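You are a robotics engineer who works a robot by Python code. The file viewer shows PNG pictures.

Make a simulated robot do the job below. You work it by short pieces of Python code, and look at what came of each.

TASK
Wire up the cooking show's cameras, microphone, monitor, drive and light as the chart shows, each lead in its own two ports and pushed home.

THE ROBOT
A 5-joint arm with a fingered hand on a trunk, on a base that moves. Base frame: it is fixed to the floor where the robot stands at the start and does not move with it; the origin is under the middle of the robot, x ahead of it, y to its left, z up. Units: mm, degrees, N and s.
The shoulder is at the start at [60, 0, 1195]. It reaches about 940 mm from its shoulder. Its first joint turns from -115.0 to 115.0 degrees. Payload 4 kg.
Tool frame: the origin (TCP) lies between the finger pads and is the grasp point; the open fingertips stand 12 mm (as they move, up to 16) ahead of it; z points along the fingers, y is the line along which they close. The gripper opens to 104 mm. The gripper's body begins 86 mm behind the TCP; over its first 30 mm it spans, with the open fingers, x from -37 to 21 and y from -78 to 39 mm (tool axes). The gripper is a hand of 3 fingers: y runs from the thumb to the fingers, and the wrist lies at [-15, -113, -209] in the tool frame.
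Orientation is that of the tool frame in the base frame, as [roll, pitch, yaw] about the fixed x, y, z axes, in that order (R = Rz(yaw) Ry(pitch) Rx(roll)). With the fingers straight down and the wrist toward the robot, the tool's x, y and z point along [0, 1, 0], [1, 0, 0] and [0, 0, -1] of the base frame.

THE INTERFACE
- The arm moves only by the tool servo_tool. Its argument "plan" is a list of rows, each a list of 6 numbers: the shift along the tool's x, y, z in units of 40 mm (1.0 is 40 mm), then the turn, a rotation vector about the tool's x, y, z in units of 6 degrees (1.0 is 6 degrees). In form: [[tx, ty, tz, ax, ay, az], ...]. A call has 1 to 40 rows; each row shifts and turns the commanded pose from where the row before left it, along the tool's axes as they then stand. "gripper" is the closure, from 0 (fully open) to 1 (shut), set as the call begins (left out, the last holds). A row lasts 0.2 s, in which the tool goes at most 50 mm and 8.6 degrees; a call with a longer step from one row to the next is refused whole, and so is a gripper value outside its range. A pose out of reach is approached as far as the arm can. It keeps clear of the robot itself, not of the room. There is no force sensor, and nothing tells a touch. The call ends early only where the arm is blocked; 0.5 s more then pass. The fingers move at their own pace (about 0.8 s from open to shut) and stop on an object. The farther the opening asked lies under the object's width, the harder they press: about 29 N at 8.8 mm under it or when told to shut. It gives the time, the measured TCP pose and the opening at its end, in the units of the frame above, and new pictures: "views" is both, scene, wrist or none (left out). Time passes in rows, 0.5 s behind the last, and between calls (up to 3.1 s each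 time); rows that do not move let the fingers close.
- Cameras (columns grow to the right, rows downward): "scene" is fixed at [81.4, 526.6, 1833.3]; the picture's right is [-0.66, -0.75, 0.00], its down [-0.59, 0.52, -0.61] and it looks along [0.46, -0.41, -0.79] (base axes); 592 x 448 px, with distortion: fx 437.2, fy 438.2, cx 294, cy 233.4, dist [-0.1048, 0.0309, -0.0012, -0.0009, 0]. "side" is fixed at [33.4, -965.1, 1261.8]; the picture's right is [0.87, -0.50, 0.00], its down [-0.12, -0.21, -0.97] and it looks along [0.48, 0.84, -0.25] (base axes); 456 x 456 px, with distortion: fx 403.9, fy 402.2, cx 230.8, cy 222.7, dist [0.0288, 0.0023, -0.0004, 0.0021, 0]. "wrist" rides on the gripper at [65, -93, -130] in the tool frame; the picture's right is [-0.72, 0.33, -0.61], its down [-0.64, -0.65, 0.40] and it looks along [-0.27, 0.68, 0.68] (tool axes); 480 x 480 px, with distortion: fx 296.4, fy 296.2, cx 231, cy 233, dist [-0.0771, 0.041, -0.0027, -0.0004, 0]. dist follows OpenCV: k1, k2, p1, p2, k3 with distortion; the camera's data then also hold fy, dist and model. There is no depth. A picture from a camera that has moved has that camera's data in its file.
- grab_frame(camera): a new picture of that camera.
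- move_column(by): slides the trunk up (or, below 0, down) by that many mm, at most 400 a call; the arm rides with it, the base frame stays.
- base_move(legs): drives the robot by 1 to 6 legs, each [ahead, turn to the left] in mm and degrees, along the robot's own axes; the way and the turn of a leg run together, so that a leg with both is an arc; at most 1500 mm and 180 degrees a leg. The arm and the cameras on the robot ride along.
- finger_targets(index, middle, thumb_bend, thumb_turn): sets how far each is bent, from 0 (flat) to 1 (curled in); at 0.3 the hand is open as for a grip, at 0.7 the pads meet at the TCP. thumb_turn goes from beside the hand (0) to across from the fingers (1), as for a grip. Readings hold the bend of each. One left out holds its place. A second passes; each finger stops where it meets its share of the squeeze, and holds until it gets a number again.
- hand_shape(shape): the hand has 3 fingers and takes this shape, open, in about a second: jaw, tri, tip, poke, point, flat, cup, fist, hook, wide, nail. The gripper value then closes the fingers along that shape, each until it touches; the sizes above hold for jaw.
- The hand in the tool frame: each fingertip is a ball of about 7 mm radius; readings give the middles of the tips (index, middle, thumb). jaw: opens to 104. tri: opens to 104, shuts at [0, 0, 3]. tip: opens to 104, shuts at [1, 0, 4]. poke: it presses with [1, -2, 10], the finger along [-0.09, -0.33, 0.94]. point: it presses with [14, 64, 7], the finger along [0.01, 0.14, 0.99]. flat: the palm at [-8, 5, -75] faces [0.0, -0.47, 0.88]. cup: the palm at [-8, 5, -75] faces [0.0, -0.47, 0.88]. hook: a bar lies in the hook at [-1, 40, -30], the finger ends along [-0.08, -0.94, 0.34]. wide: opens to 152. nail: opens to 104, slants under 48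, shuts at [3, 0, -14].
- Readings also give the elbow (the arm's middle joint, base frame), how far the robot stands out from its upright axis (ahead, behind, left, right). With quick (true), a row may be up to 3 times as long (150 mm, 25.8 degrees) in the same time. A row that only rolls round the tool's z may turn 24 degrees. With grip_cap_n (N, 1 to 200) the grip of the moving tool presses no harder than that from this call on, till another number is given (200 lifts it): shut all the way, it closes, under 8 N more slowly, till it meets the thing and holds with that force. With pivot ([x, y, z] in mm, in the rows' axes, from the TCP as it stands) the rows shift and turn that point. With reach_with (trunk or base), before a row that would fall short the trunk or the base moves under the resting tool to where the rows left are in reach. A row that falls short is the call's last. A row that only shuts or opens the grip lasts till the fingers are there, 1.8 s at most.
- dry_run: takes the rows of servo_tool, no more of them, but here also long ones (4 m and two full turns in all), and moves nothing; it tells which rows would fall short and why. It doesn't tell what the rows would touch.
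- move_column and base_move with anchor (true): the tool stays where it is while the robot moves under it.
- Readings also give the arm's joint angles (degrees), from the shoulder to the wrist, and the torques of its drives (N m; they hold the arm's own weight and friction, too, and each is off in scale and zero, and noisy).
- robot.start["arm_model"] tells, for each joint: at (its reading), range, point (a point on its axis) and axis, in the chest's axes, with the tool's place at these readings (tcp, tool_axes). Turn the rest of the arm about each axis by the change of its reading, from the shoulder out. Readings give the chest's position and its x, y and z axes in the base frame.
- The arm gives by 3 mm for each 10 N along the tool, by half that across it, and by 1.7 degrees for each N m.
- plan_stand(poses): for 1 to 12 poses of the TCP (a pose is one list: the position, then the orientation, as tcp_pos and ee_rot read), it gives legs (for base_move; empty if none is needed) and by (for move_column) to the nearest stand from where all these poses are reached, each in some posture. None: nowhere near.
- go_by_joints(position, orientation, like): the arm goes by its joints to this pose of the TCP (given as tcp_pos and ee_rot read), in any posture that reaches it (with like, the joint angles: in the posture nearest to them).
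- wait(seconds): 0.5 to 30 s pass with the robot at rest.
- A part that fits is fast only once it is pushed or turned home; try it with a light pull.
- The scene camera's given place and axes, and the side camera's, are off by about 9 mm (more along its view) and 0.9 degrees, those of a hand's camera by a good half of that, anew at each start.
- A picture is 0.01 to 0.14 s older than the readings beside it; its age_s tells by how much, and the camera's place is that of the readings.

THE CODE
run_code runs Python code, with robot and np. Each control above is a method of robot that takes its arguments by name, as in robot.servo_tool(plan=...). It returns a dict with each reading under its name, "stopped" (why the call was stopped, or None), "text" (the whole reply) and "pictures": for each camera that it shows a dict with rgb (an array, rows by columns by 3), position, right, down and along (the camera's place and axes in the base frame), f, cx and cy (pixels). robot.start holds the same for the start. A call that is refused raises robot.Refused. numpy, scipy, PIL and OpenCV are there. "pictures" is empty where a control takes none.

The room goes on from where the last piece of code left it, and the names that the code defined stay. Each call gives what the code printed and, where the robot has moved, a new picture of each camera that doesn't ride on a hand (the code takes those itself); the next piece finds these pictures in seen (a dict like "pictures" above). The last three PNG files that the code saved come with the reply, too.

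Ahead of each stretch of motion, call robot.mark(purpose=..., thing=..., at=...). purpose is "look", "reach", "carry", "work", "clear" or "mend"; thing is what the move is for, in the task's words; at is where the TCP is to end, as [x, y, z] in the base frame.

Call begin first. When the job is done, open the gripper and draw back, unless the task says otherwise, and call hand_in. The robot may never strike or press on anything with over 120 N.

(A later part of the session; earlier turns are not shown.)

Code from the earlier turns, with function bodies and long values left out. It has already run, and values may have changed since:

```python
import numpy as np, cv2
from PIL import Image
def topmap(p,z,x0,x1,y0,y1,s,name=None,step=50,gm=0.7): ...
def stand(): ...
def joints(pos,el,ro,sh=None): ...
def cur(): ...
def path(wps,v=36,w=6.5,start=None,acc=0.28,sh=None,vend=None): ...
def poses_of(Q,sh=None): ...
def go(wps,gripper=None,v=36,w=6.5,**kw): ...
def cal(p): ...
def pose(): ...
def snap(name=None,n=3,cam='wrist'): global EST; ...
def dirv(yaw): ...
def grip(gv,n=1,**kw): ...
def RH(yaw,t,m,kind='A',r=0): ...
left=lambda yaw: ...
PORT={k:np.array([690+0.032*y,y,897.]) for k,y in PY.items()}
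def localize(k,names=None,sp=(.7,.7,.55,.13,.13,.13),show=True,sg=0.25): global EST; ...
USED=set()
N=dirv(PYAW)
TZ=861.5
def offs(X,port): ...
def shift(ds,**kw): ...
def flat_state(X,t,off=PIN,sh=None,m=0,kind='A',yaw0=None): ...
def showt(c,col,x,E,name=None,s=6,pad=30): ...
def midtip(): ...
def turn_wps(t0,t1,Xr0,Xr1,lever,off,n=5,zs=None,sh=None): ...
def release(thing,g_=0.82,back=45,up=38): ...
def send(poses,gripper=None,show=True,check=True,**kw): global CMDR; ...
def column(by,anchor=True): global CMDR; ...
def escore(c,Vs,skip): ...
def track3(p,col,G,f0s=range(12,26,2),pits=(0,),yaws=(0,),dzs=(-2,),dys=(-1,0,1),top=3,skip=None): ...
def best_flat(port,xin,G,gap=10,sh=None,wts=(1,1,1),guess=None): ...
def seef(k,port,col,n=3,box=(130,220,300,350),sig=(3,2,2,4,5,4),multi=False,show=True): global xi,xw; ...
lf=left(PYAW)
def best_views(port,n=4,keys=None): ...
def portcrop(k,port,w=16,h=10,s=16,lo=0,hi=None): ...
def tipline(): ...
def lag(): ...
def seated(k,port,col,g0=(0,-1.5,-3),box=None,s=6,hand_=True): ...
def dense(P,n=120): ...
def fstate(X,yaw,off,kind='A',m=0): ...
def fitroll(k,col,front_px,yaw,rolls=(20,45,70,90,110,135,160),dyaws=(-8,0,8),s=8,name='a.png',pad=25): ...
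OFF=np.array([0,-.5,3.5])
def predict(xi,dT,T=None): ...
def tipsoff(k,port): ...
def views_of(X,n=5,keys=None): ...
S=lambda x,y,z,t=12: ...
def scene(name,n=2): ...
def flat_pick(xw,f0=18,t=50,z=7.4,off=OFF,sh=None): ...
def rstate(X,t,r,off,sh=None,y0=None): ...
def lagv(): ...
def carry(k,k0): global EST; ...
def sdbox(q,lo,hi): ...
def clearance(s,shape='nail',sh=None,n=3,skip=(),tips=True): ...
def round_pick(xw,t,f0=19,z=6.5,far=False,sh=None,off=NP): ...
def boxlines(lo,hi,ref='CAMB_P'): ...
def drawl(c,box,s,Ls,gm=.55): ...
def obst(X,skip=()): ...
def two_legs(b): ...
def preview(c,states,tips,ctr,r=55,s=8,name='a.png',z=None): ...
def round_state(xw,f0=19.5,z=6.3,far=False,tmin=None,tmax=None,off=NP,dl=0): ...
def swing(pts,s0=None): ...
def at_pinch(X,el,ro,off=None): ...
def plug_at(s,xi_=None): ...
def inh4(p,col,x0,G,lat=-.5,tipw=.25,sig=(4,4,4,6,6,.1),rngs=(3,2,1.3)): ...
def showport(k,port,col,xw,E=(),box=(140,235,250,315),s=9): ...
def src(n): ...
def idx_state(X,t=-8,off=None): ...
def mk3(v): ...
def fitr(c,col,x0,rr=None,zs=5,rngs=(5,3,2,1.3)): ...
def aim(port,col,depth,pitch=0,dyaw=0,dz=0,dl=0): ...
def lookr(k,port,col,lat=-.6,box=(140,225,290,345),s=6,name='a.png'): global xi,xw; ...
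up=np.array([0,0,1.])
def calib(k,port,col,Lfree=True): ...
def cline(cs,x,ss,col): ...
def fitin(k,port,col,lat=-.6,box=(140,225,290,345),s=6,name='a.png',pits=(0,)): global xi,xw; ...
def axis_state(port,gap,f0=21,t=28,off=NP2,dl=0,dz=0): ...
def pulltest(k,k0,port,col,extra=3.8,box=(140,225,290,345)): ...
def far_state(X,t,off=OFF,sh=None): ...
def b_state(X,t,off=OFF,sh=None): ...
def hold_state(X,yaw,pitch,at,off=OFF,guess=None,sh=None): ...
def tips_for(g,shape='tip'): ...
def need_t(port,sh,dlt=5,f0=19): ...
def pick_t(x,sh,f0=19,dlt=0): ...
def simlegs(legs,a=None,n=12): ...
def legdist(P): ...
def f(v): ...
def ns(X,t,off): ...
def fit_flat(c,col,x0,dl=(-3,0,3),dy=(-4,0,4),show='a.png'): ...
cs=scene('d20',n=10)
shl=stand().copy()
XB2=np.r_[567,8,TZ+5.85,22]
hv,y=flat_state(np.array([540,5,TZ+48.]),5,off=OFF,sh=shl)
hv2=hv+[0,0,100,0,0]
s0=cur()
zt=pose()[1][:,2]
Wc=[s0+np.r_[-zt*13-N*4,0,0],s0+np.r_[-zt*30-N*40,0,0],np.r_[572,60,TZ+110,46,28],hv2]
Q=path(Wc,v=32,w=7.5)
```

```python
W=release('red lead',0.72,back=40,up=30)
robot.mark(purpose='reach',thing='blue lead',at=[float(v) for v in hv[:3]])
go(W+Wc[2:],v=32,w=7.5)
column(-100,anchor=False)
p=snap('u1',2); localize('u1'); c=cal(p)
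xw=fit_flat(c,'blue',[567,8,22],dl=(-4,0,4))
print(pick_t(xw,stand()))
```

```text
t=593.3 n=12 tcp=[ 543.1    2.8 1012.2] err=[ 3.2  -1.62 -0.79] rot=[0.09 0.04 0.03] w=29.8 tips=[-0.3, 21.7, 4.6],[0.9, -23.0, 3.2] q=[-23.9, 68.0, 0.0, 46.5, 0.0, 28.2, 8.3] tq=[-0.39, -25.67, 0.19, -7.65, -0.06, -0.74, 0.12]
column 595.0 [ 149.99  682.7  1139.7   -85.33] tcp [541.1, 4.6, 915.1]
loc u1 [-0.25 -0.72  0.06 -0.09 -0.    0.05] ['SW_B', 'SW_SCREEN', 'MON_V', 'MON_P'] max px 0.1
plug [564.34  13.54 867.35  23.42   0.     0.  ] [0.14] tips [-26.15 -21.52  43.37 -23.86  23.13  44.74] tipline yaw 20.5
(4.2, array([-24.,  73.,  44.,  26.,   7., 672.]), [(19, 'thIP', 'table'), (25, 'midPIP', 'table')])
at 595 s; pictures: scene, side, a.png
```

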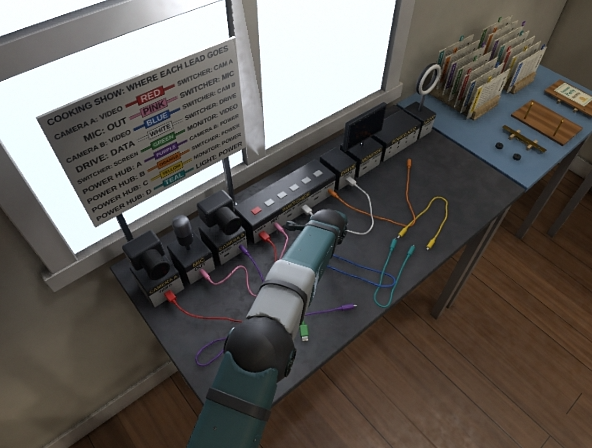

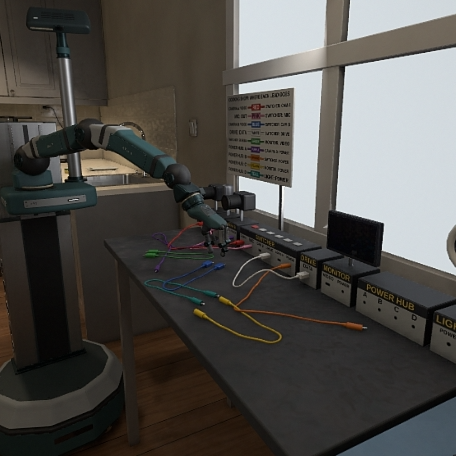

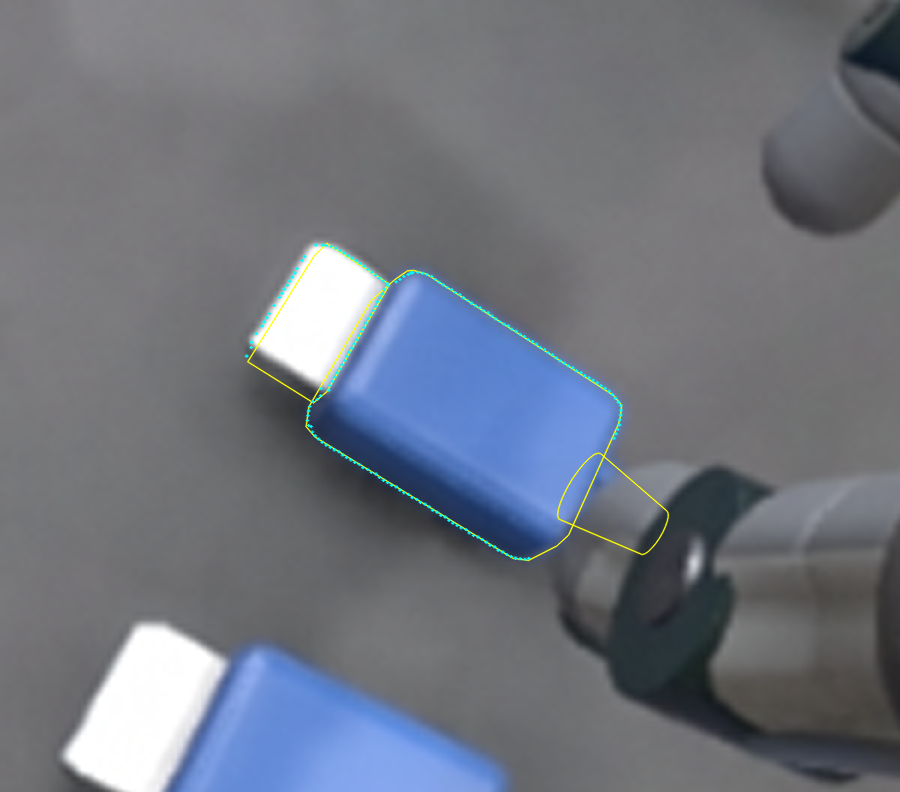

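```python
XB2=xw.copy(); XB1=fit_flat(c,'blue',[546,49,24],dl=(-4,0,4),show=None)
sp_,y=flat_pick(XB2,f0=19,t=6,z=7.6)[:2] if isinstance(flat_pick(XB2,f0=19,t=6,z=7.6),tuple) else (flat_pick(XB2,f0=19,t=6,z=7.6),None); print(sp_,y)
robot.mark(purpose='reach',thing='blue lead',at=[float(v) for v in sp_[:3]])
go([sp_+[0,0,18,0,0],sp_],gripper=0.74,v=12)
p=snap('u2',2); localize('u2'); c=cal(p)
xw=fit_flat(c,'blue',XB2[[0,1,3]],dl=(0,),dy=(0,))
```

```text
plug [543.16  49.4  867.35  26.     0.     0.  ] [0.22] tips [-23.78 -61.83  43.37 -19.48 -17.32  44.74] tipline yaw 20.5
[546.74   5.39 872.58  52.6    9.9 ] 20.93130777218753
t=597.0 n=8 tcp=[547.8   5.5 872.5] err=[ 1.06  0.11 -0.08] rot=[-0.02 -0.22 -0.04] w=27.2 tips=[0.1, 20.3, 4.1],[1.1, -21.9, 2.9] q=[-24.3, 72.6, 0.0, 44.3, 0.0, 25.6, 10.2] tq=[0.4, -23.55, 0.34, -7.17, 0.01, -0.35, 0.03]
loc u2 [-0.32 -0.32 -0.05 -0.02  0.   -0.04] ['SW_B', 'SW_SCREEN', 'MON_V', 'MON_P'] max px 0.04
plug [564.21  13.54 867.35  23.4    0.     0.  ] [0.12] tips [-19.14 -21.94   0.9  -16.38  20.18   2.1 ] tipline yaw 19.7
at 597 s; pictures: scene, side, a.png
```

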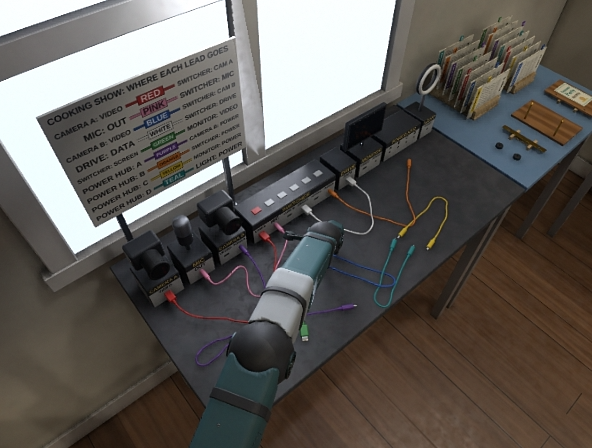

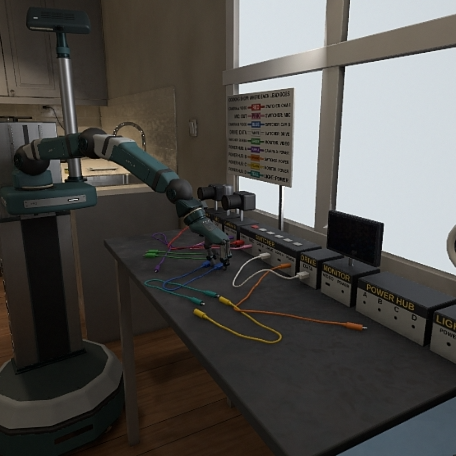

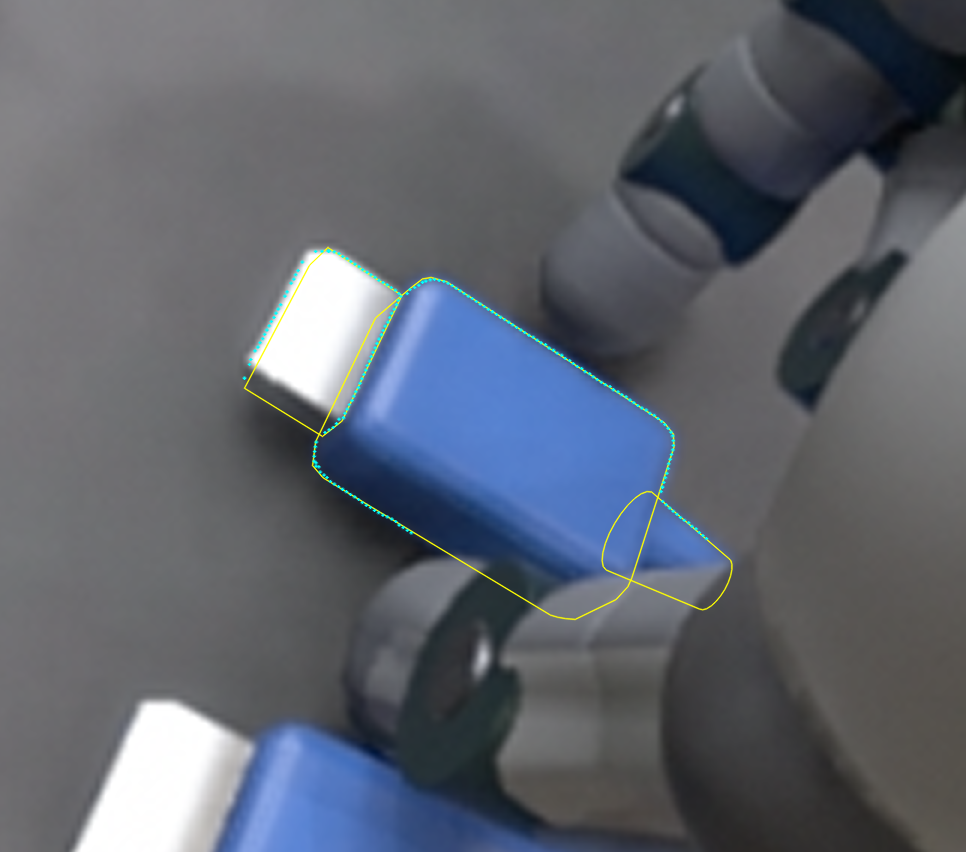

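```python
grip(1.0,grip_cap_n=5)
P,R=pose(); mid=midtip(); X0=P+R@mid; X0[2]=TZ+7.3
Xr0=X0-20*dirv(21); Xr1=Xr0+[22,8,0]
Wt,y=turn_wps(6,41,Xr0,Xr1,20,mid,n=5); print(y)
robot.mark(purpose='carry',thing='blue lead',at=[float(v) for v in PORT['SW_B']-N*35])
go(Wt,v=12,w=6)
p=snap('u3',2); localize('u3'); c=cal(p)
G=RH(0,40,0).T
xi,xw,E,q=track3(p,'blue',G,f0s=(16,18,20),pits=(0,5,10),yaws=(-3,2,6),dzs=(-2,)); showt(c,'blue',xw,E,name='a.png',s=6,pad=40)
for wts in ((1,1,1),(1,1,3)):
    s,e=best_flat('SW_B',xi,G,gap=0,guess=np.r_[660,8,895,40,52],wts=wts); print(wts,s,e,clearance(s,'tip',tips=False),joints(s[:3],s[3],s[4]))
```

```text
t=597.7 tcp=[547.9, 3.4, 872.7] w=11.1 tips=[[-0.1, 15.1, 5.4], [-9.1, -3.3, -47.3], [0.1, -15.8, 3.0]] bend=[0.62, 0.93, 0.64, 1.0] tq=[-0.51, -22.48, 0.11, -5.38, -0.02, 0.14, 0.0]
-12.22153853265064
t=600.6 n=12 tcp=[567.3   2.4 871.4] err=[-1.01  1.68 -0.57] rot=[ 0.03 -0.21 -0.01] w=14.4 tips=[0.3, 12.0, 4.2],[1.3, -13.5, 3.6] q=[-24.2, 67.7, 0.0, 65.2, 0.0, -5.9, 55.6] tq=[-0.86, -22.5, 0.23, -6.37, -0.01, -0.53, 0.0]
loc u3 [-0.23 -0.06 -0.07 -0.    0.01 -0.04] ['SW_SCREEN', 'MON_V', 'MON_P', 'HUB_A'] max px 0.1
in hand [20.29  1.57  0.99  4.39  9.94  9.14] sd [0.16 0.29 0.48 0.46 0.73 1.45] [0.15] 171 54 tips [-18.77 -12.18   1.16 -16.29  13.    -2.2 ] 
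world [587.39  -0.   872.88  -7.89  11.07   9.14]
(1, 1, 1) [671.25   4.99 893.29  35.46  44.43] [ 3.17 -4.27  7.37] [(6, 'thIP', 'SW_MIC'), (7, 'midPIP', 'SW_DRIVE'), (19, 'idxPIP', 'SW_DRIVE')] [-30.51  78.08  39.6    7.79  44.43 678.23]
(1, 1, 3) [671.2    7.75 890.91  37.83  53.43] [ 8.87 -9.18  1.86] [(4, 'thIP', 'SW_MIC'), (7, 'midPIP', 'SW_DRIVE'), (11, 'idxPIP', 'SW_DRIVE')] [-30.49  78.17  39.33  10.33  53.43 678.62]
at 601 s; pictures: scene, side, a.png
```

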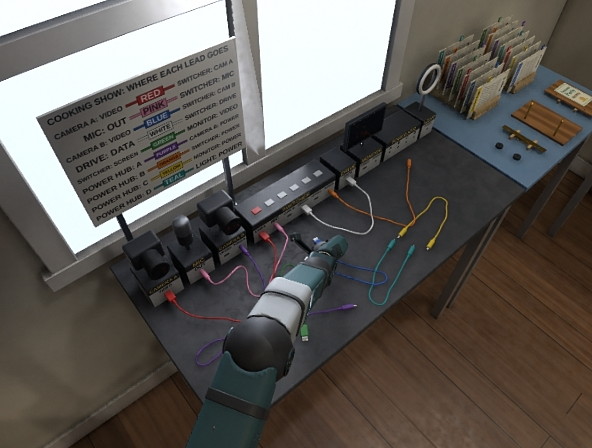

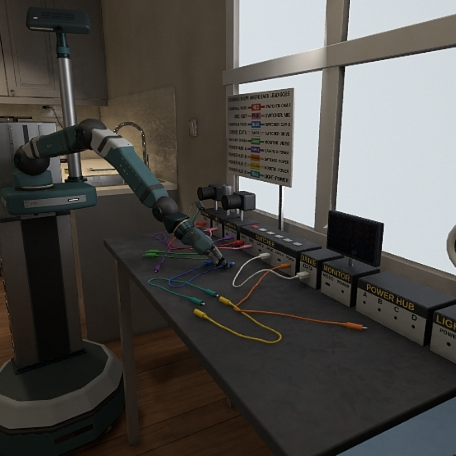

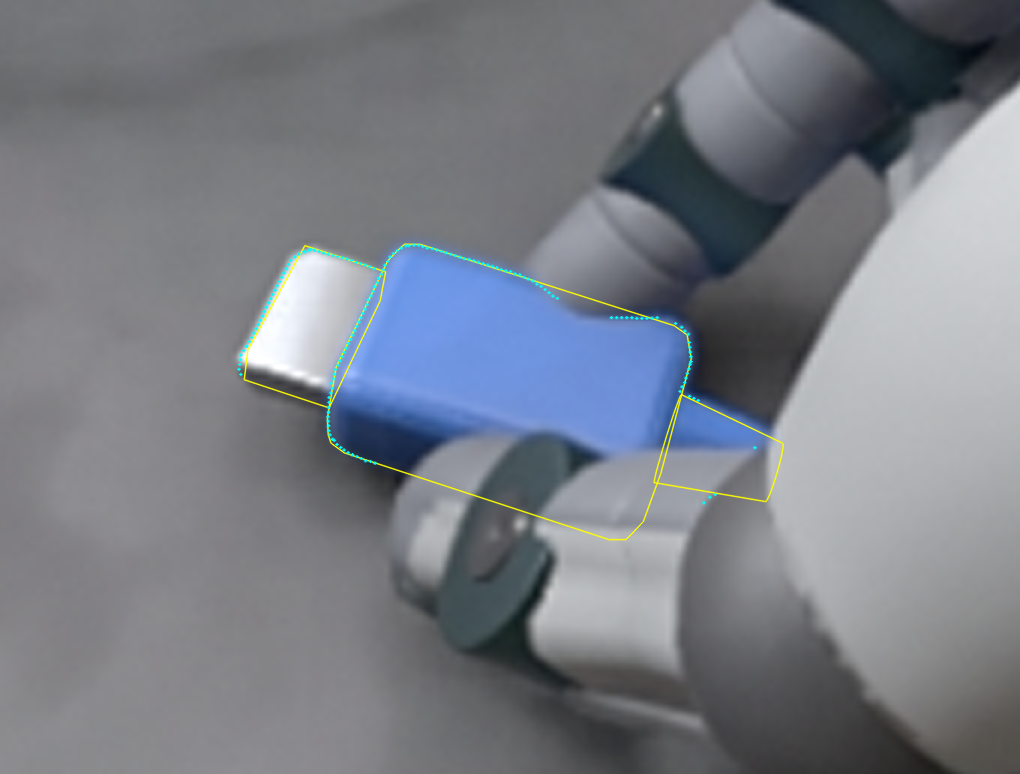

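```python
shift([up*.3,up*.6-dirv(-10)*1.5],gripper=0.755,grip_cap_n=200)
p=snap('u4',2); localize('u4'); c=cal(p)
xw=fit_flat(c,'blue',[588,0,-6])
print(pick_t(xw,stand()))
```

```text
t=605.1 n=2 tcp=[566.5   4.4 870.1] err=[ 0.73  1.37 -1.98] rot=[0.03 0.1  0.05] w=22.1 tips=[0.9, 16.4, 3.7],[1.0, -17.5, 2.7] q=[-24.2, 67.6, 0.0, 65.4, 0.0, -5.9, 55.4] tq=[0.38, -22.97, 0.17, -6.19, -0.03, -0.31, -0.07]
loc u4 [-0.09 -0.68  0.57 -0.04 -0.07 -0.04] ['SW_SCREEN', 'MON_V', 'MON_P'] max px 0.11
plug [588.48   3.9  867.35   1.81   0.     0.  ] [0.15] tips [-23.5  -16.52   1.42 -15.81  16.5    2.26] tipline yaw -11.3
(23.0, array([-25.,  71.,  51.,  15.,  35., 658.]), [(19, 'thIP', 'table'), (20, 'midPIP', 'table')])
at 605 s; pictures: scene, side, a.png
```

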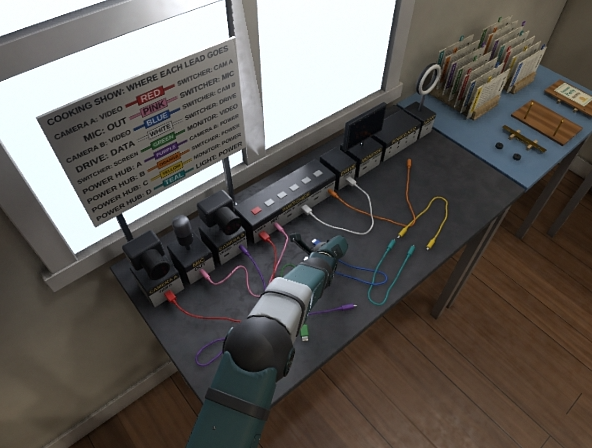

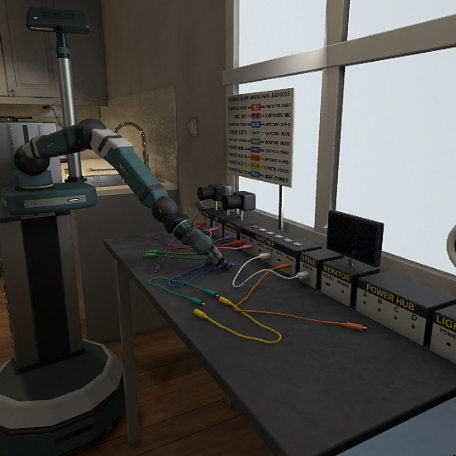

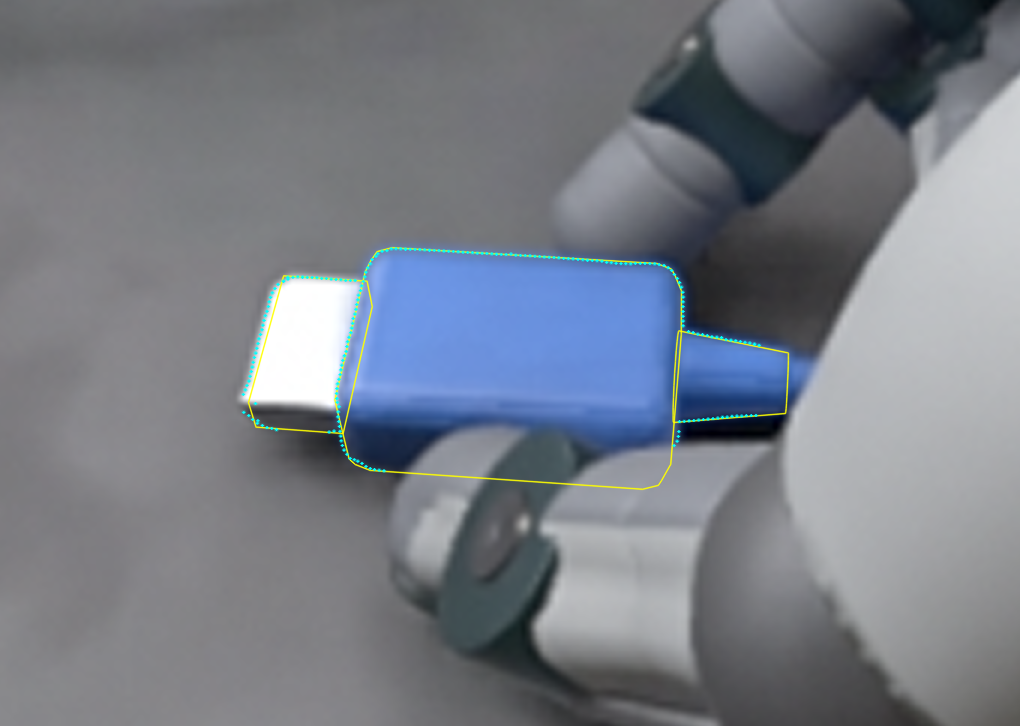

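```python
Fw=dirv(-12); Lf=left(-12)
shift([-Lf*3+Fw*1+up*.5,-Lf*8+Fw*2+up*.6,-Lf*13+Fw*3+up*.6,-Lf*17+Fw*3.5+up*.6,-Lf*18+Fw*3.5+up*.6])
p=snap('u5',2); localize('u5'); c=cal(p)
xw=fit_flat(c,'blue',[588,-15,-5])
print(pick_t(xw,stand()))
```

```text
t=606.4 n=5 tcp=[565.9 -14.8 871.6] err=[0.25 0.2  0.02] rot=[-0.06  0.15  0.19] w=24.8 tips=[0.2, 17.1, 4.3],[0.6, -18.7, 2.7] q=[-23.5, 70.4, 0.0, 59.3, 0.0, -2.6, 55.3] tq=[0.35, -23.18, 0.1, -6.7, -0.02, -0.52, -0.01]
loc u5 [-0.13 -0.14  0.06  0.02 -0.01 -0.05] ['SW_SCREEN', 'MON_V', 'MON_P', 'HUB_A'] max px 0.04
plug [591.93 -12.44 867.35  -1.47   0.     0.  ] [0.49] tips [-26.58 -20.97   1.17 -20.26  14.28   2.64] tipline yaw -11.6
(26.1, array([-24.,  74.,  47.,  16.,  39., 667.]), [(18, 'thIP', 'table'), (19, 'midPIP', 'table')])
at 606 s; pictures: scene, side, a.png
```

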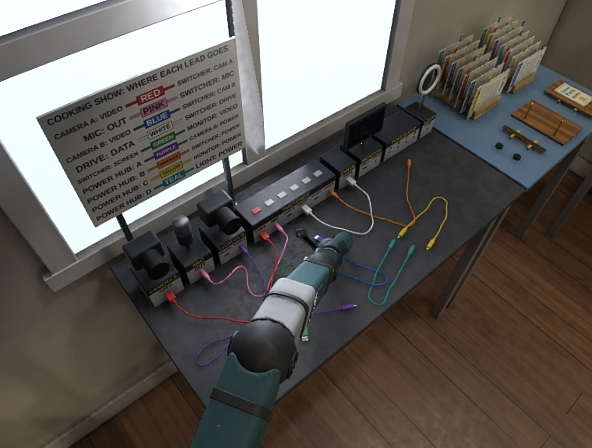

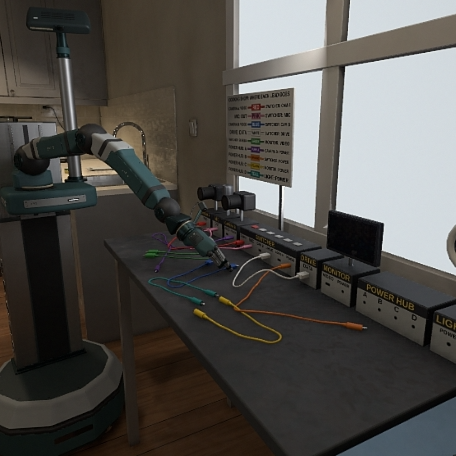

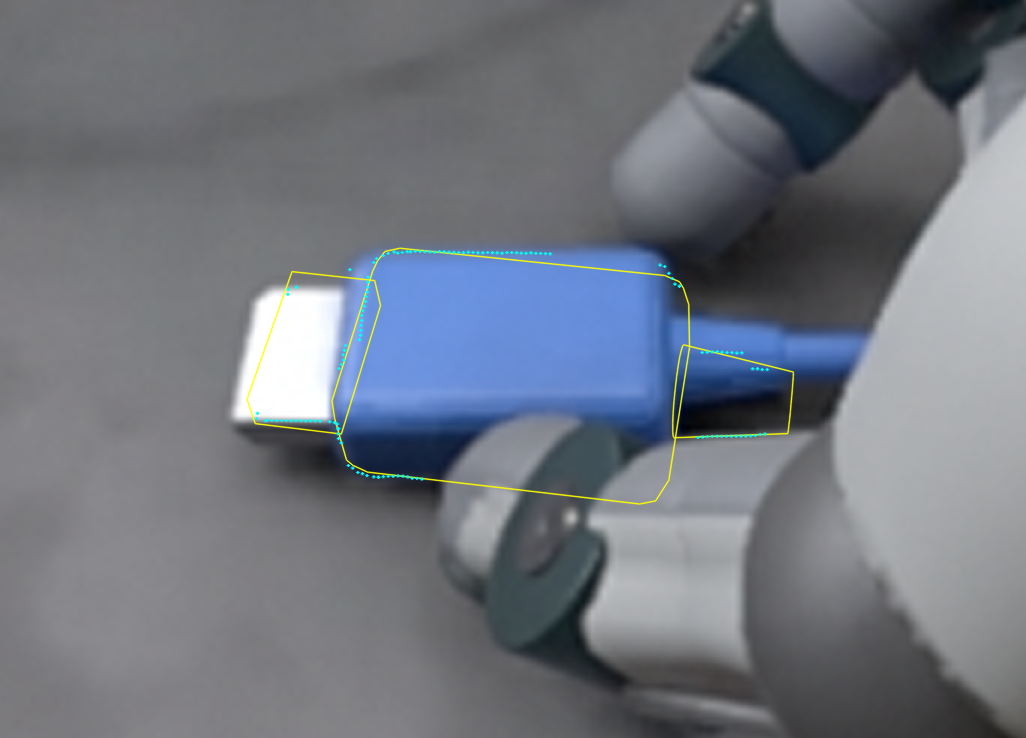

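```python
xw=fit_flat(c,'blue',[593,-11,5],dl=(-2,0,2),dy=(-2,2)); print(pick_t(xw,stand(),f0=15.5))
```

```text
plug [593.12 -11.31 867.35   6.75   0.     0.  ] [0.1] tips [-30.61 -17.93   1.17 -19.32  16.05   2.64] tipline yaw -11.6
(18.3, array([-25.,  79.,  34.,  26.,  29., 685.]), [(19, 'thIP', 'table'), (22, 'midPIP', 'table')])
at 606 s; pictures: a.png
```

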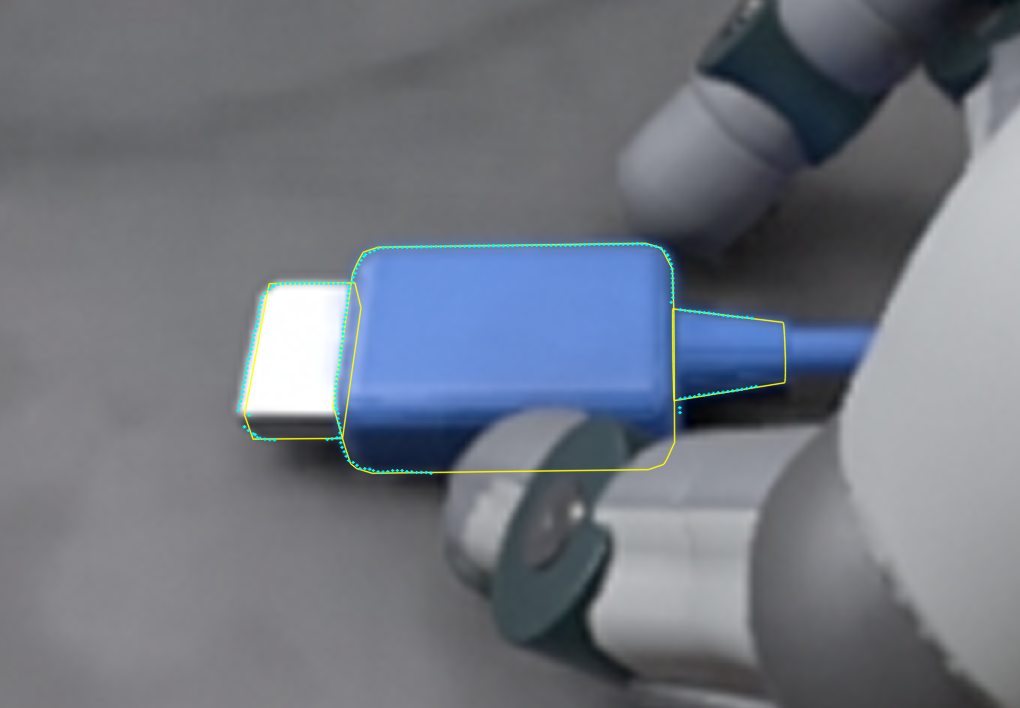

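```python
sp_,y=flat_pick(xw,f0=15.5,t=18.5,z=7.9); s0=cur()
go([s0*.5+sp_*.5+[0,0,1,0,0],sp_],gripper=0.72,v=10,w=7)
p=snap('u6',2); localize('u6'); c=cal(p)
xw=fit_flat(c,'blue',xw[[0,1,3]],dl=(0,),dy=(0,3))
```

```text
t=608.4 n=8 tcp=[576.7 -13.8 872.1] err=[ 0.02 -0.04 -0.62] rot=[ 0.12 -0.19 -0.19] w=29.9 tips=[1.0, 22.2, 4.9],[-1.0, -22.8, 3.3] q=[-24.7, 78.2, 0.0, 35.1, 0.0, 26.0, 29.5] tq=[-0.5, -25.79, 0.31, -7.75, 0.01, -0.65, 0.11]
loc u6 [ 0.23 -0.1   0.3  -0.02 -0.03 -0.03] ['SW_SCREEN', 'MON_V', 'MON_P'] max px 0.08
plug [593.38 -11.73 867.35   6.51   0.     0.  ] [0.1] tips [-14.57 -22.55   1.02 -16.79  22.46   1.96] tipline yaw 9.3
at 608 s; pictures: scene, side, a.png
```

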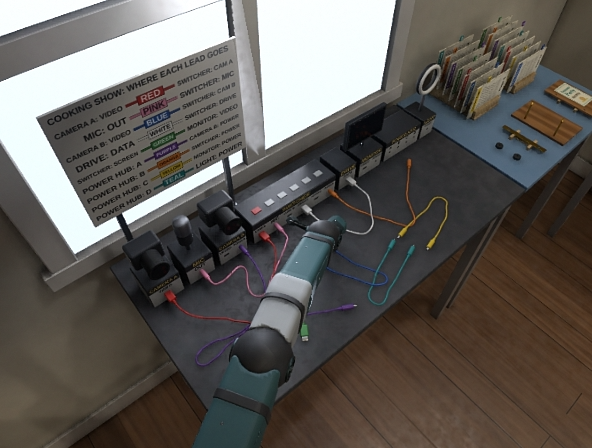

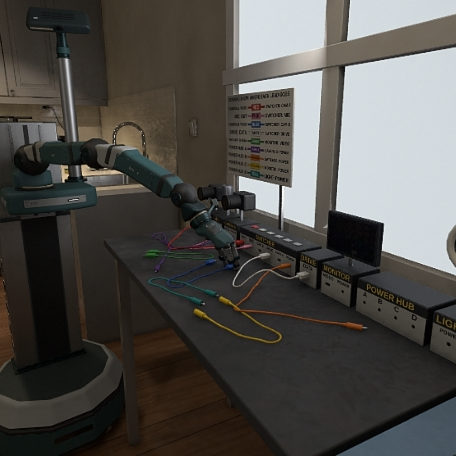

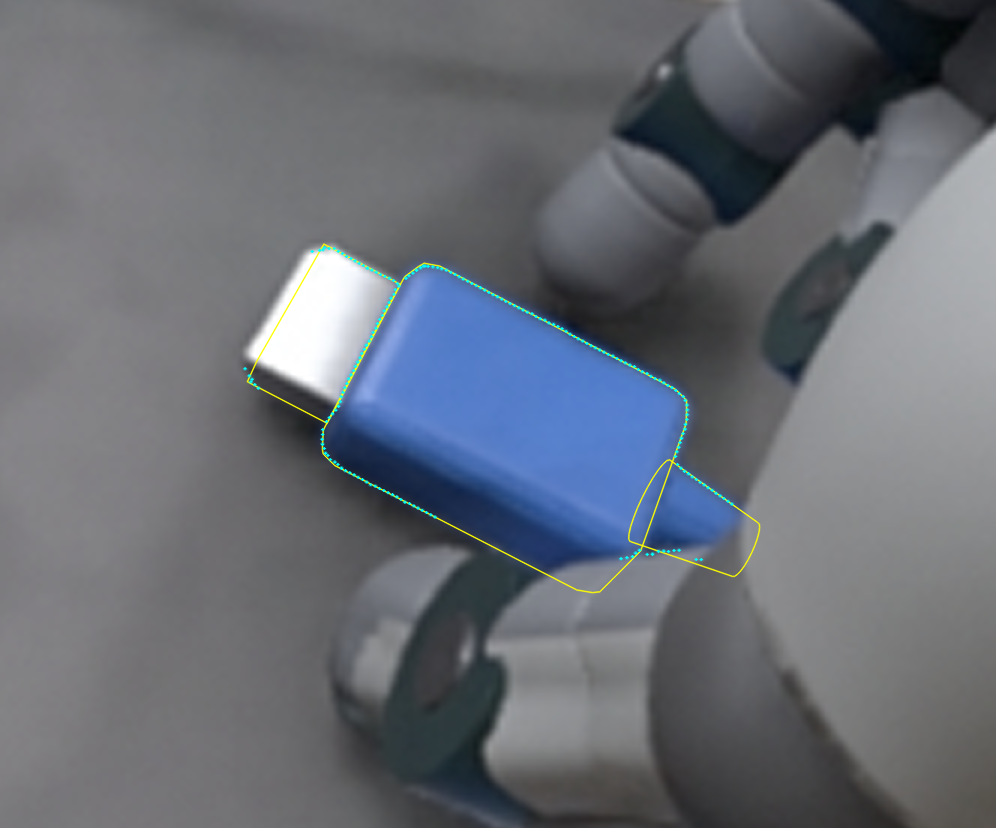

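```python
shift([up*1.3],gripper=1.0,grip_cap_n=5); grip(1.0)
P,R=pose(); mid=midtip(); X0=P+R@mid; print(X0-[0,0,TZ]); 
Xr0=X0-14*dirv(6.5); Xr1=Xr0+[6,3,0]; Xr1[2]=TZ+7.0
Wt,y=turn_wps(18.5,42,Xr0,Xr1,14,mid,n=4); print(y)
go(Wt,v=12,w=6)
p=snap('u7',2); localize('u7'); c=cal(p)
G=RH(0,40,0).T
xi,xw,E,q=track3(p,'blue',G,f0s=(14,16,18),pits=(0,5,10),yaws=(-4,0,4),dzs=(-2,)); showt(c,'blue',xw,E,name='a.png',s=6,pad=40)
for wts in ((1,1,1),(1,1,3)):
    s,e=best_flat('SW_B',xi,G,gap=0,guess=np.r_[660,8,895,40,52],wts=wts); print(wts,s,e,clearance(s,'tip',tips=False),joints(s[:3],s[3],s[4]))
```

```text
t=609.0 n=1 tcp=[577.7 -13.8 874.5] err=[1.17 0.2  0.48] rot=[ 0.1  -0.01  0.1 ] w=16.4 tips=[-0.2, 15.6, 3.7],[0.1, -16.2, 3.0] q=[-24.8, 78.1, 0.0, 35.2, 0.0, 26.0, 29.5] tq=[-0.24, -26.19, 0.14, -7.97, -0.04, -0.81, 0.1]
t=609.7 tcp=[577.7, -13.9, 874.5] w=14.4 tips=[[0.0, 14.2, 3.9], [-8.2, -3.6, -50.6], [0.1, -16.2, 3.0]] bend=[0.64, 0.95, 0.64, 1.0] tq=[-0.16, -26.09, 0.27, -8.17, -0.01, -0.76, 0.07]
[578.73 -12.77   9.75]
-12.4832399159563
t=611.8 n=9 tcp=[581.  -14.5 871.7] err=[-0.99  0.35  0.67] rot=[-0.29  0.06  0.02] w=14.4 tips=[0.0, 14.2, 3.9],[-0.1, -15.2, 3.0] q=[-24.4, 71.7, 0.0, 57.2, 0.0, -2.7, 56.2] tq=[-1.38, -22.71, 0.2, -6.03, -0.02, -0.26, -0.01]
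loc u7 [ 0.1  -0.33  0.16  0.05 -0.02  0.01] ['SW_SCREEN', 'MON_V', 'MON_P'] max px 0.07
in hand [16.83  2.17 -4.59  3.59 -0.52  3.61] sd [0.11 0.23 0.34 0.4  0.59 1.19] [0.14] 200 58 tips [-15.34 -15.31   2.44 -14.15  14.05   1.22] 
world [597.74 -16.69 867.97  -8.83   1.44   3.26]
(1, 1, 1) [674.45   7.05 897.27  34.52  52.87] [ 0.32 -0.43  0.77] [(7, 'thIP', 'SW_MIC'), (9, 'midPIP', 'SW_DRIVE'), (19, 'idxPIP', 'SW_DRIVE')] [-30.66  76.96  42.49   5.07  52.87 673.87]
(1, 1, 3) [674.4    7.26 896.99  34.54  53.85] [ 0.82 -1.06  0.21] [(7, 'thIP', 'SW_MIC'), (9, 'midPIP', 'SW_DRIVE'), (18, 'idxPIP', 'SW_DRIVE')] [-30.65  76.9   42.73   4.92  53.85 673.49]
at 612 s; pictures: scene, side, a.png
```

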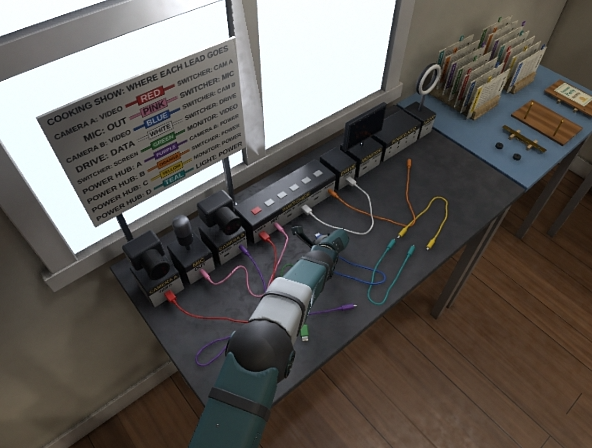

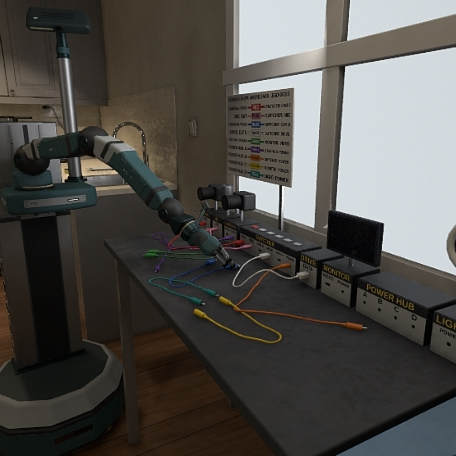

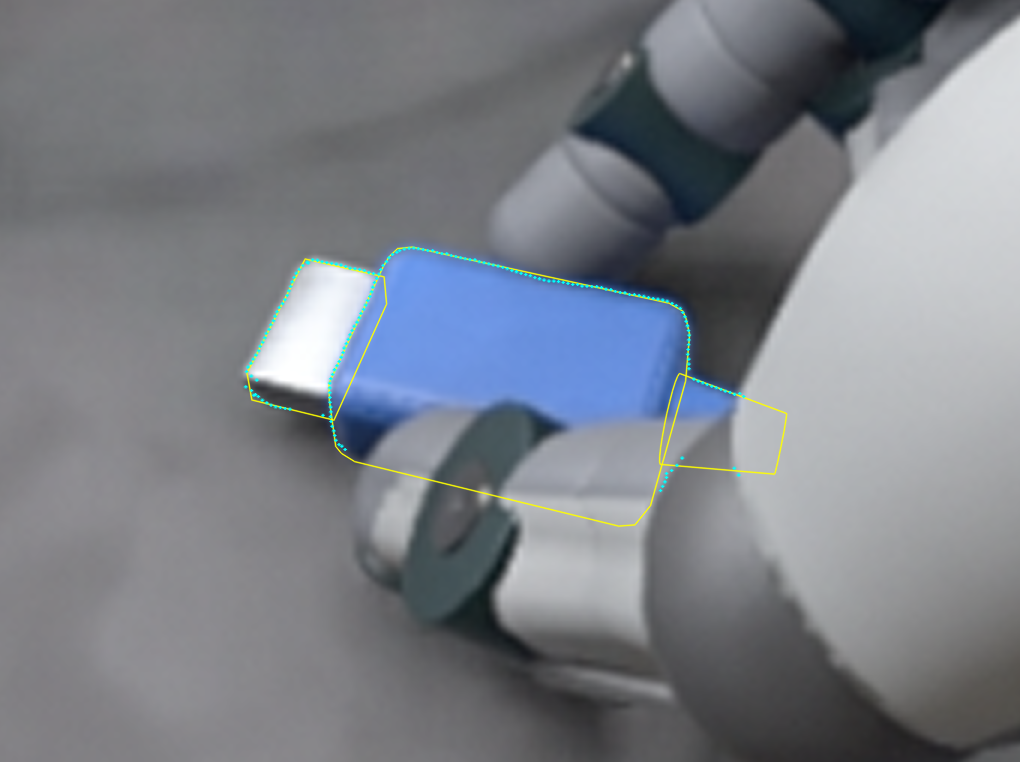

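```python
s0=cur(); gs=np.r_[660,8,895,35,52]
sB=best_flat('SW_B',xi,G,gap=12.5,guess=gs,wts=(1,1,2))[0]; sA=best_flat('SW_B',xi,G,gap=38,guess=gs,wts=(1,1,2))[0]
W=[s0+[8,3,14,0,0],sA+[0,-1,1,0,0],sB]
Q=path(W,v=18); print(len(Q),min(clearance(s,'tip',n=1,tips=False)[0] for s in Q))
go(W,gripper=1.0,v=18,grip_cap_n=200)
p,c,im=seef('u8','SW_B','blue',multi=True,box=(140,235,290,345)); print(lag(),tipline())
```

```text
9 (7, 'thIP', 'SW_MIC')
t=614.0 n=9 tcp=[662.5   8.9 894.6] err=[ 0.54  1.26 -2.7 ] rot=[0.19 0.   0.02] w=12.1 tips=[1.1, 13.4, 4.2],[-0.4, -12.4, 1.5] q=[-30.1, 74.6, 0.0, 47.4, 0.0, 2.6, 53.0] tq=[-0.56, -26.07, 0.27, -7.93, -0.04, -1.01, 0.13]
in hand [18.04  0.05 -5.3   3.13  3.16  2.67] sd [0.13 0.28 0.44 0.46 0.73 1.76] [0.13] 152 40 tips [-15.03 -12.45   4.21 -16.44  13.49   4.18] 
world [680.38   5.79 890.62  -1.55   4.07  -0.52]
front [-11.04  -2.3   -2.34] tip [-3.06 -2.31 -1.78] ports ['SW_SCREEN']
[0.31 0.59 0.65] (np.float64(2.956372483023381), np.float64(-0.793301609574747), np.float64(25.984225984238975))
at 614 s; pictures: scene, side, a.png
```

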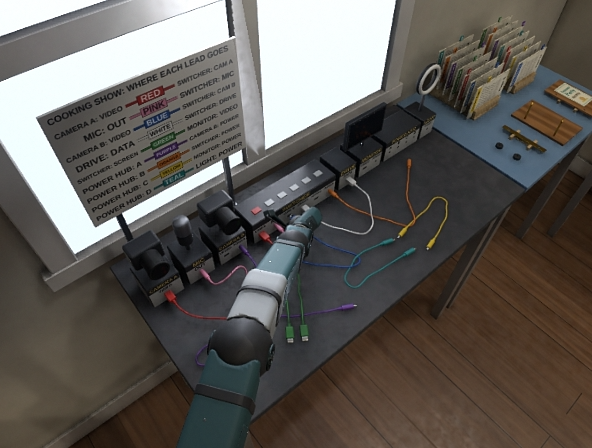

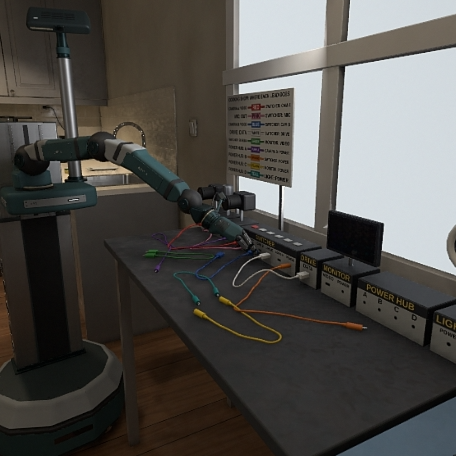

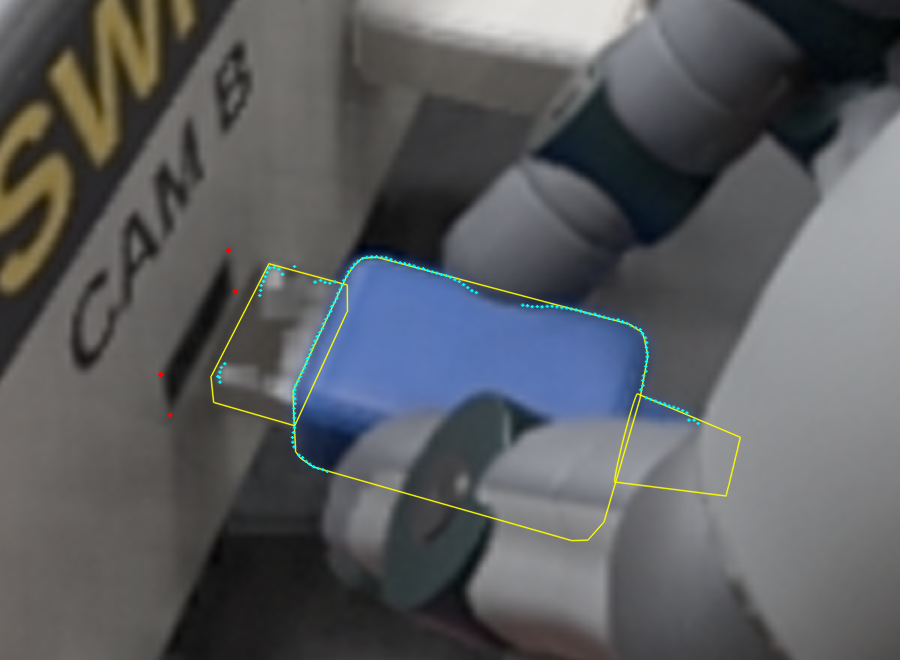

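```python
s,e=best_flat('SW_B',xi,G,gap=9.0,guess=cur(),wts=(1,1,1.5)); s[:3]+=-lf*.4; print(s-cur(),e)
robot.mark(purpose='work',thing='blue lead',at=[float(v) for v in s[:3]+N*9])
s0=cur(); send(poses_of([s0+(s-s0)*.6-np.r_[N*.8,0,0],s]))
p,c,im=seef('u9','SW_B','blue',multi=True,box=(140,235,290,345)); print(lag(),tipline())
```

```text
[ 2.31  1.22  3.04  2.82 -1.6 ] [ 1.   -1.33  0.96]
t=614.8 n=2 tcp=[665.3   9.6 898.6] err=[ 0.66  0.82 -0.02] rot=[-0.03 -0.04 -0.03] w=12.1 tips=[1.1, 13.4, 4.2],[1.4, -12.2, 1.5] q=[-30.3, 75.2, 0.0, 43.7, 0.0, 8.5, 51.4] tq=[-0.07, -26.58, 0.16, -8.02, -0.01, -0.91, 0.09]
in hand [18.    0.15 -5.11  3.45  3.98  0.79] sd [0.13 0.3  0.45 0.46 0.72 1.69] [0.12] 158 42 tips [-15.03 -12.61   3.82 -14.84  13.06   5.72] 
world [682.79   7.67 893.01  -0.21   2.18  -0.87]
front [-8.67 -0.36  0.05] tip [-0.68 -0.19  0.35] ports ['SW_SCREEN']
[-0.31  0.28  0.52] (np.float64(0.9368760093445853), np.float64(3.3789580819141554), np.float64(25.743737102448826))
at 615 s; pictures: scene, side, a.png
```

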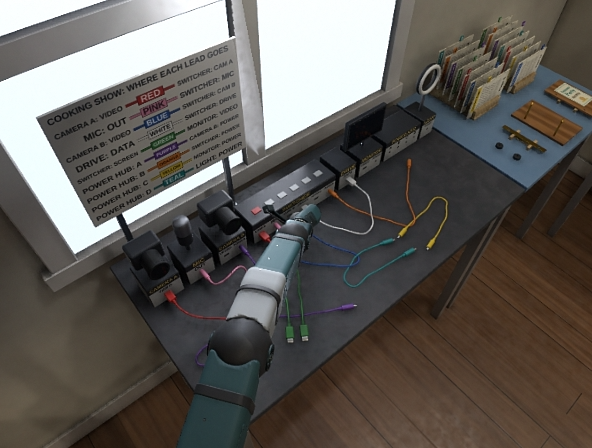

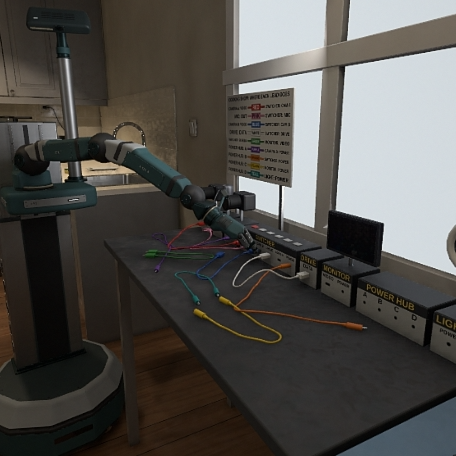

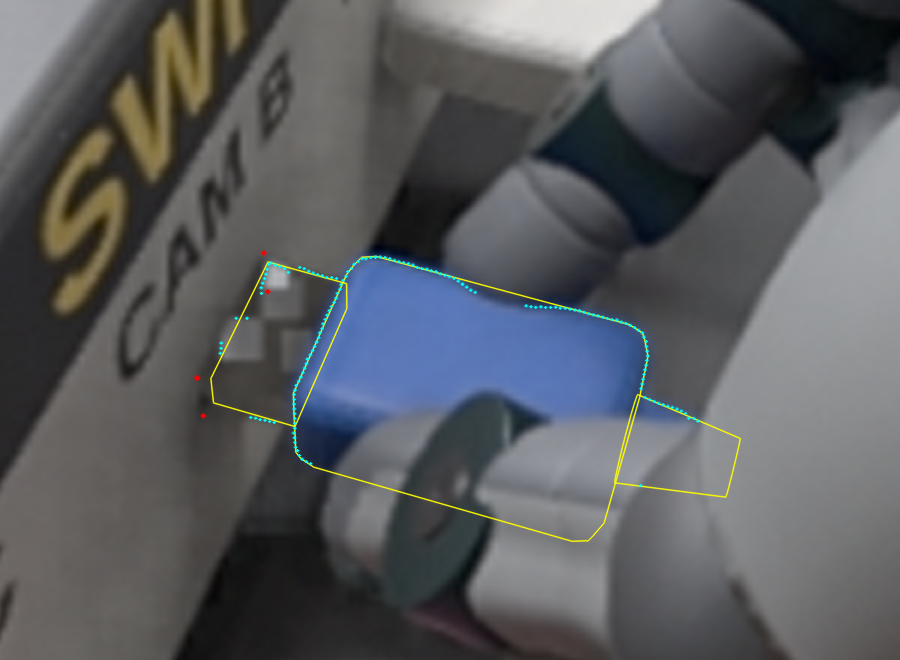

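```python
shift([N*1.2-up*.8,N*2.8-up*1.0,N*4.4-up*1.1])
p,c,im=seef('u10','SW_B','blue',multi=True,box=(140,235,290,345)); print(lag(),tipline())
```

```text
t=615.8 n=3 tcp=[666.9   8.8 897.8] err=[-2.49  0.06  0.25] rot=[ 0.02 -0.1   0.  ] w=12.0 tips=[1.1, 13.4, 4.2],[0.2, -12.7, 1.9] q=[-30.4, 76.2, 0.0, 42.0, 0.0, 9.3, 51.5] tq=[-2.53, -26.24, 0.18, -8.83, -0.02, -1.19, 0.2]
in hand [17.42  0.52 -5.31  4.09  2.32  2.36] sd [0.13 0.3  0.42 0.46 0.66 1.52] [0.12] 158 38 tips [-14.71 -12.74   3.92 -14.96  13.47   4.04] 
world [684.38   7.79 891.89   0.54   0.58   0.75]
front [-7.09 -0.2  -1.08] tip [ 0.91  0.08 -1.  ] ports ['SW_SCREEN']
[1.78 0.53 0.51] (np.float64(2.543672916004129), np.float64(1.00431657394466), np.float64(26.2165977960528))
at 616 s; pictures: scene, side, a.png
```

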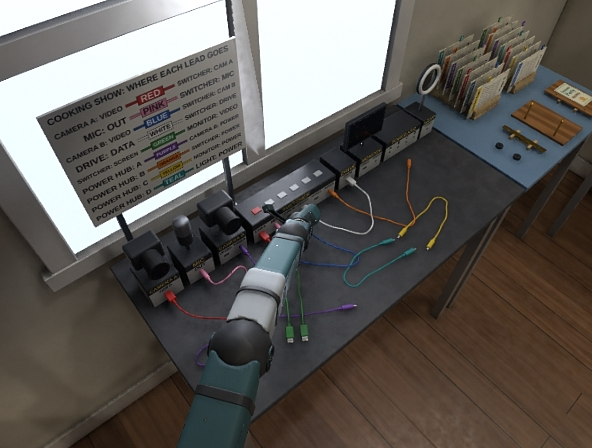

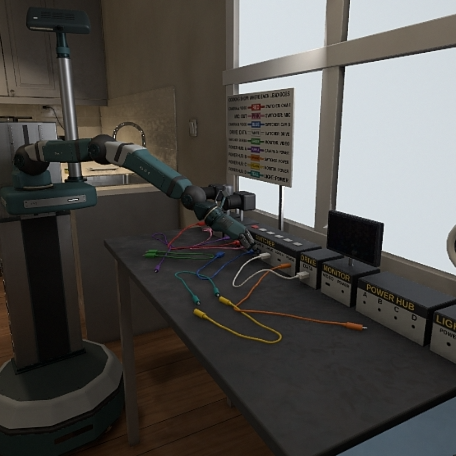

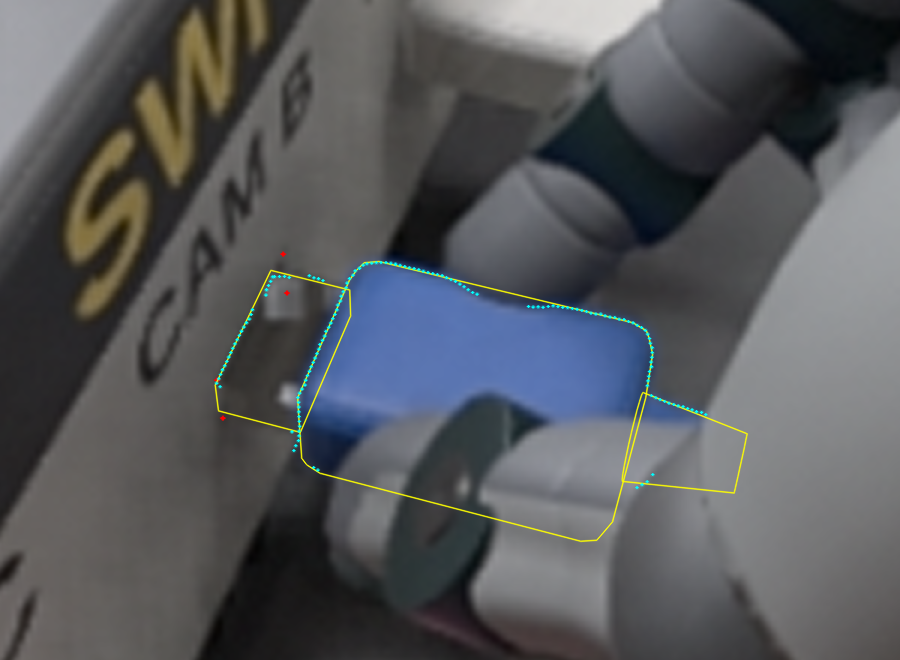

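```python
shift([N*1.6+lf*.4,N*3.4+lf*.7])
p,c,im=seef('u11','SW_B','blue',box=(140,235,290,345),show=False); print(lag())
if offs(xw[:3],'SW_B')[0]>-6.5:
    shift([N*3-up*.3,N*6-up*.7,N*9-up*1,N*11.5-up*1.1])
    p=snap('u12',3); localize('u12',show=False); print(lag(),tipsoff('u12','SW_B'))
    im=seated('u12','SW_B','blue',g0=(0,-2,-4,-6),box=(140,235,290,345))
Image.fromarray(im).save('a.png')
```

```text
t=616.4 n=2 tcp=[669.    7.8 897.3] err=[-1.55 -1.33 -0.4 ] rot=[ 0.25 -0.08 -0.29] w=12.1 tips=[1.1, 13.4, 4.2],[0.2, -12.7, 1.9] q=[-30.5, 76.6, 0.0, 41.2, 0.0, 9.7, 51.6] tq=[-4.87, -27.08, 0.19, -8.57, -0.01, -1.37, 0.21]
in hand [16.93  0.39 -5.3   4.39  2.91  1.99] [0.12] 140 tips [-14.24 -12.59   3.96 -14.34  13.62   4.24] 
world [685.57   6.91 891.65   0.82   1.2    0.62]
front [-5.88 -1.04 -1.31] tip [ 2.12 -0.73 -1.15] ports ['SW_SCREEN']
[3.72 2.41 0.78]
t=617.5 n=4 tcp=[676.9   9.1 897.9] err=[-3.42  1.66  1.56] rot=[ 0.09  0.07 -0.13] w=12.2 tips=[1.0, 14.2, 4.3],[-1.0, -13.1, 2.3] q=[-31.0, 78.8, 0.0, 36.8, 0.0, 12.2, 51.5] tq=[-11.4, -27.43, 0.09, -9.66, -0.03, -2.15, 0.34]
[ 7.47  1.88 -1.6 ] [[-12.1, -14.3, 3.2], [-14.1, 13.1, 2.8]]
u12 SW_B gap,lat,z,yaw,pitch,roll [-0.09 -0.04 -0.24  2.86 -0.17  0.9 ] sd 0.06 [0.09] 97
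at 617 s; pictures: scene, side, a.png
```

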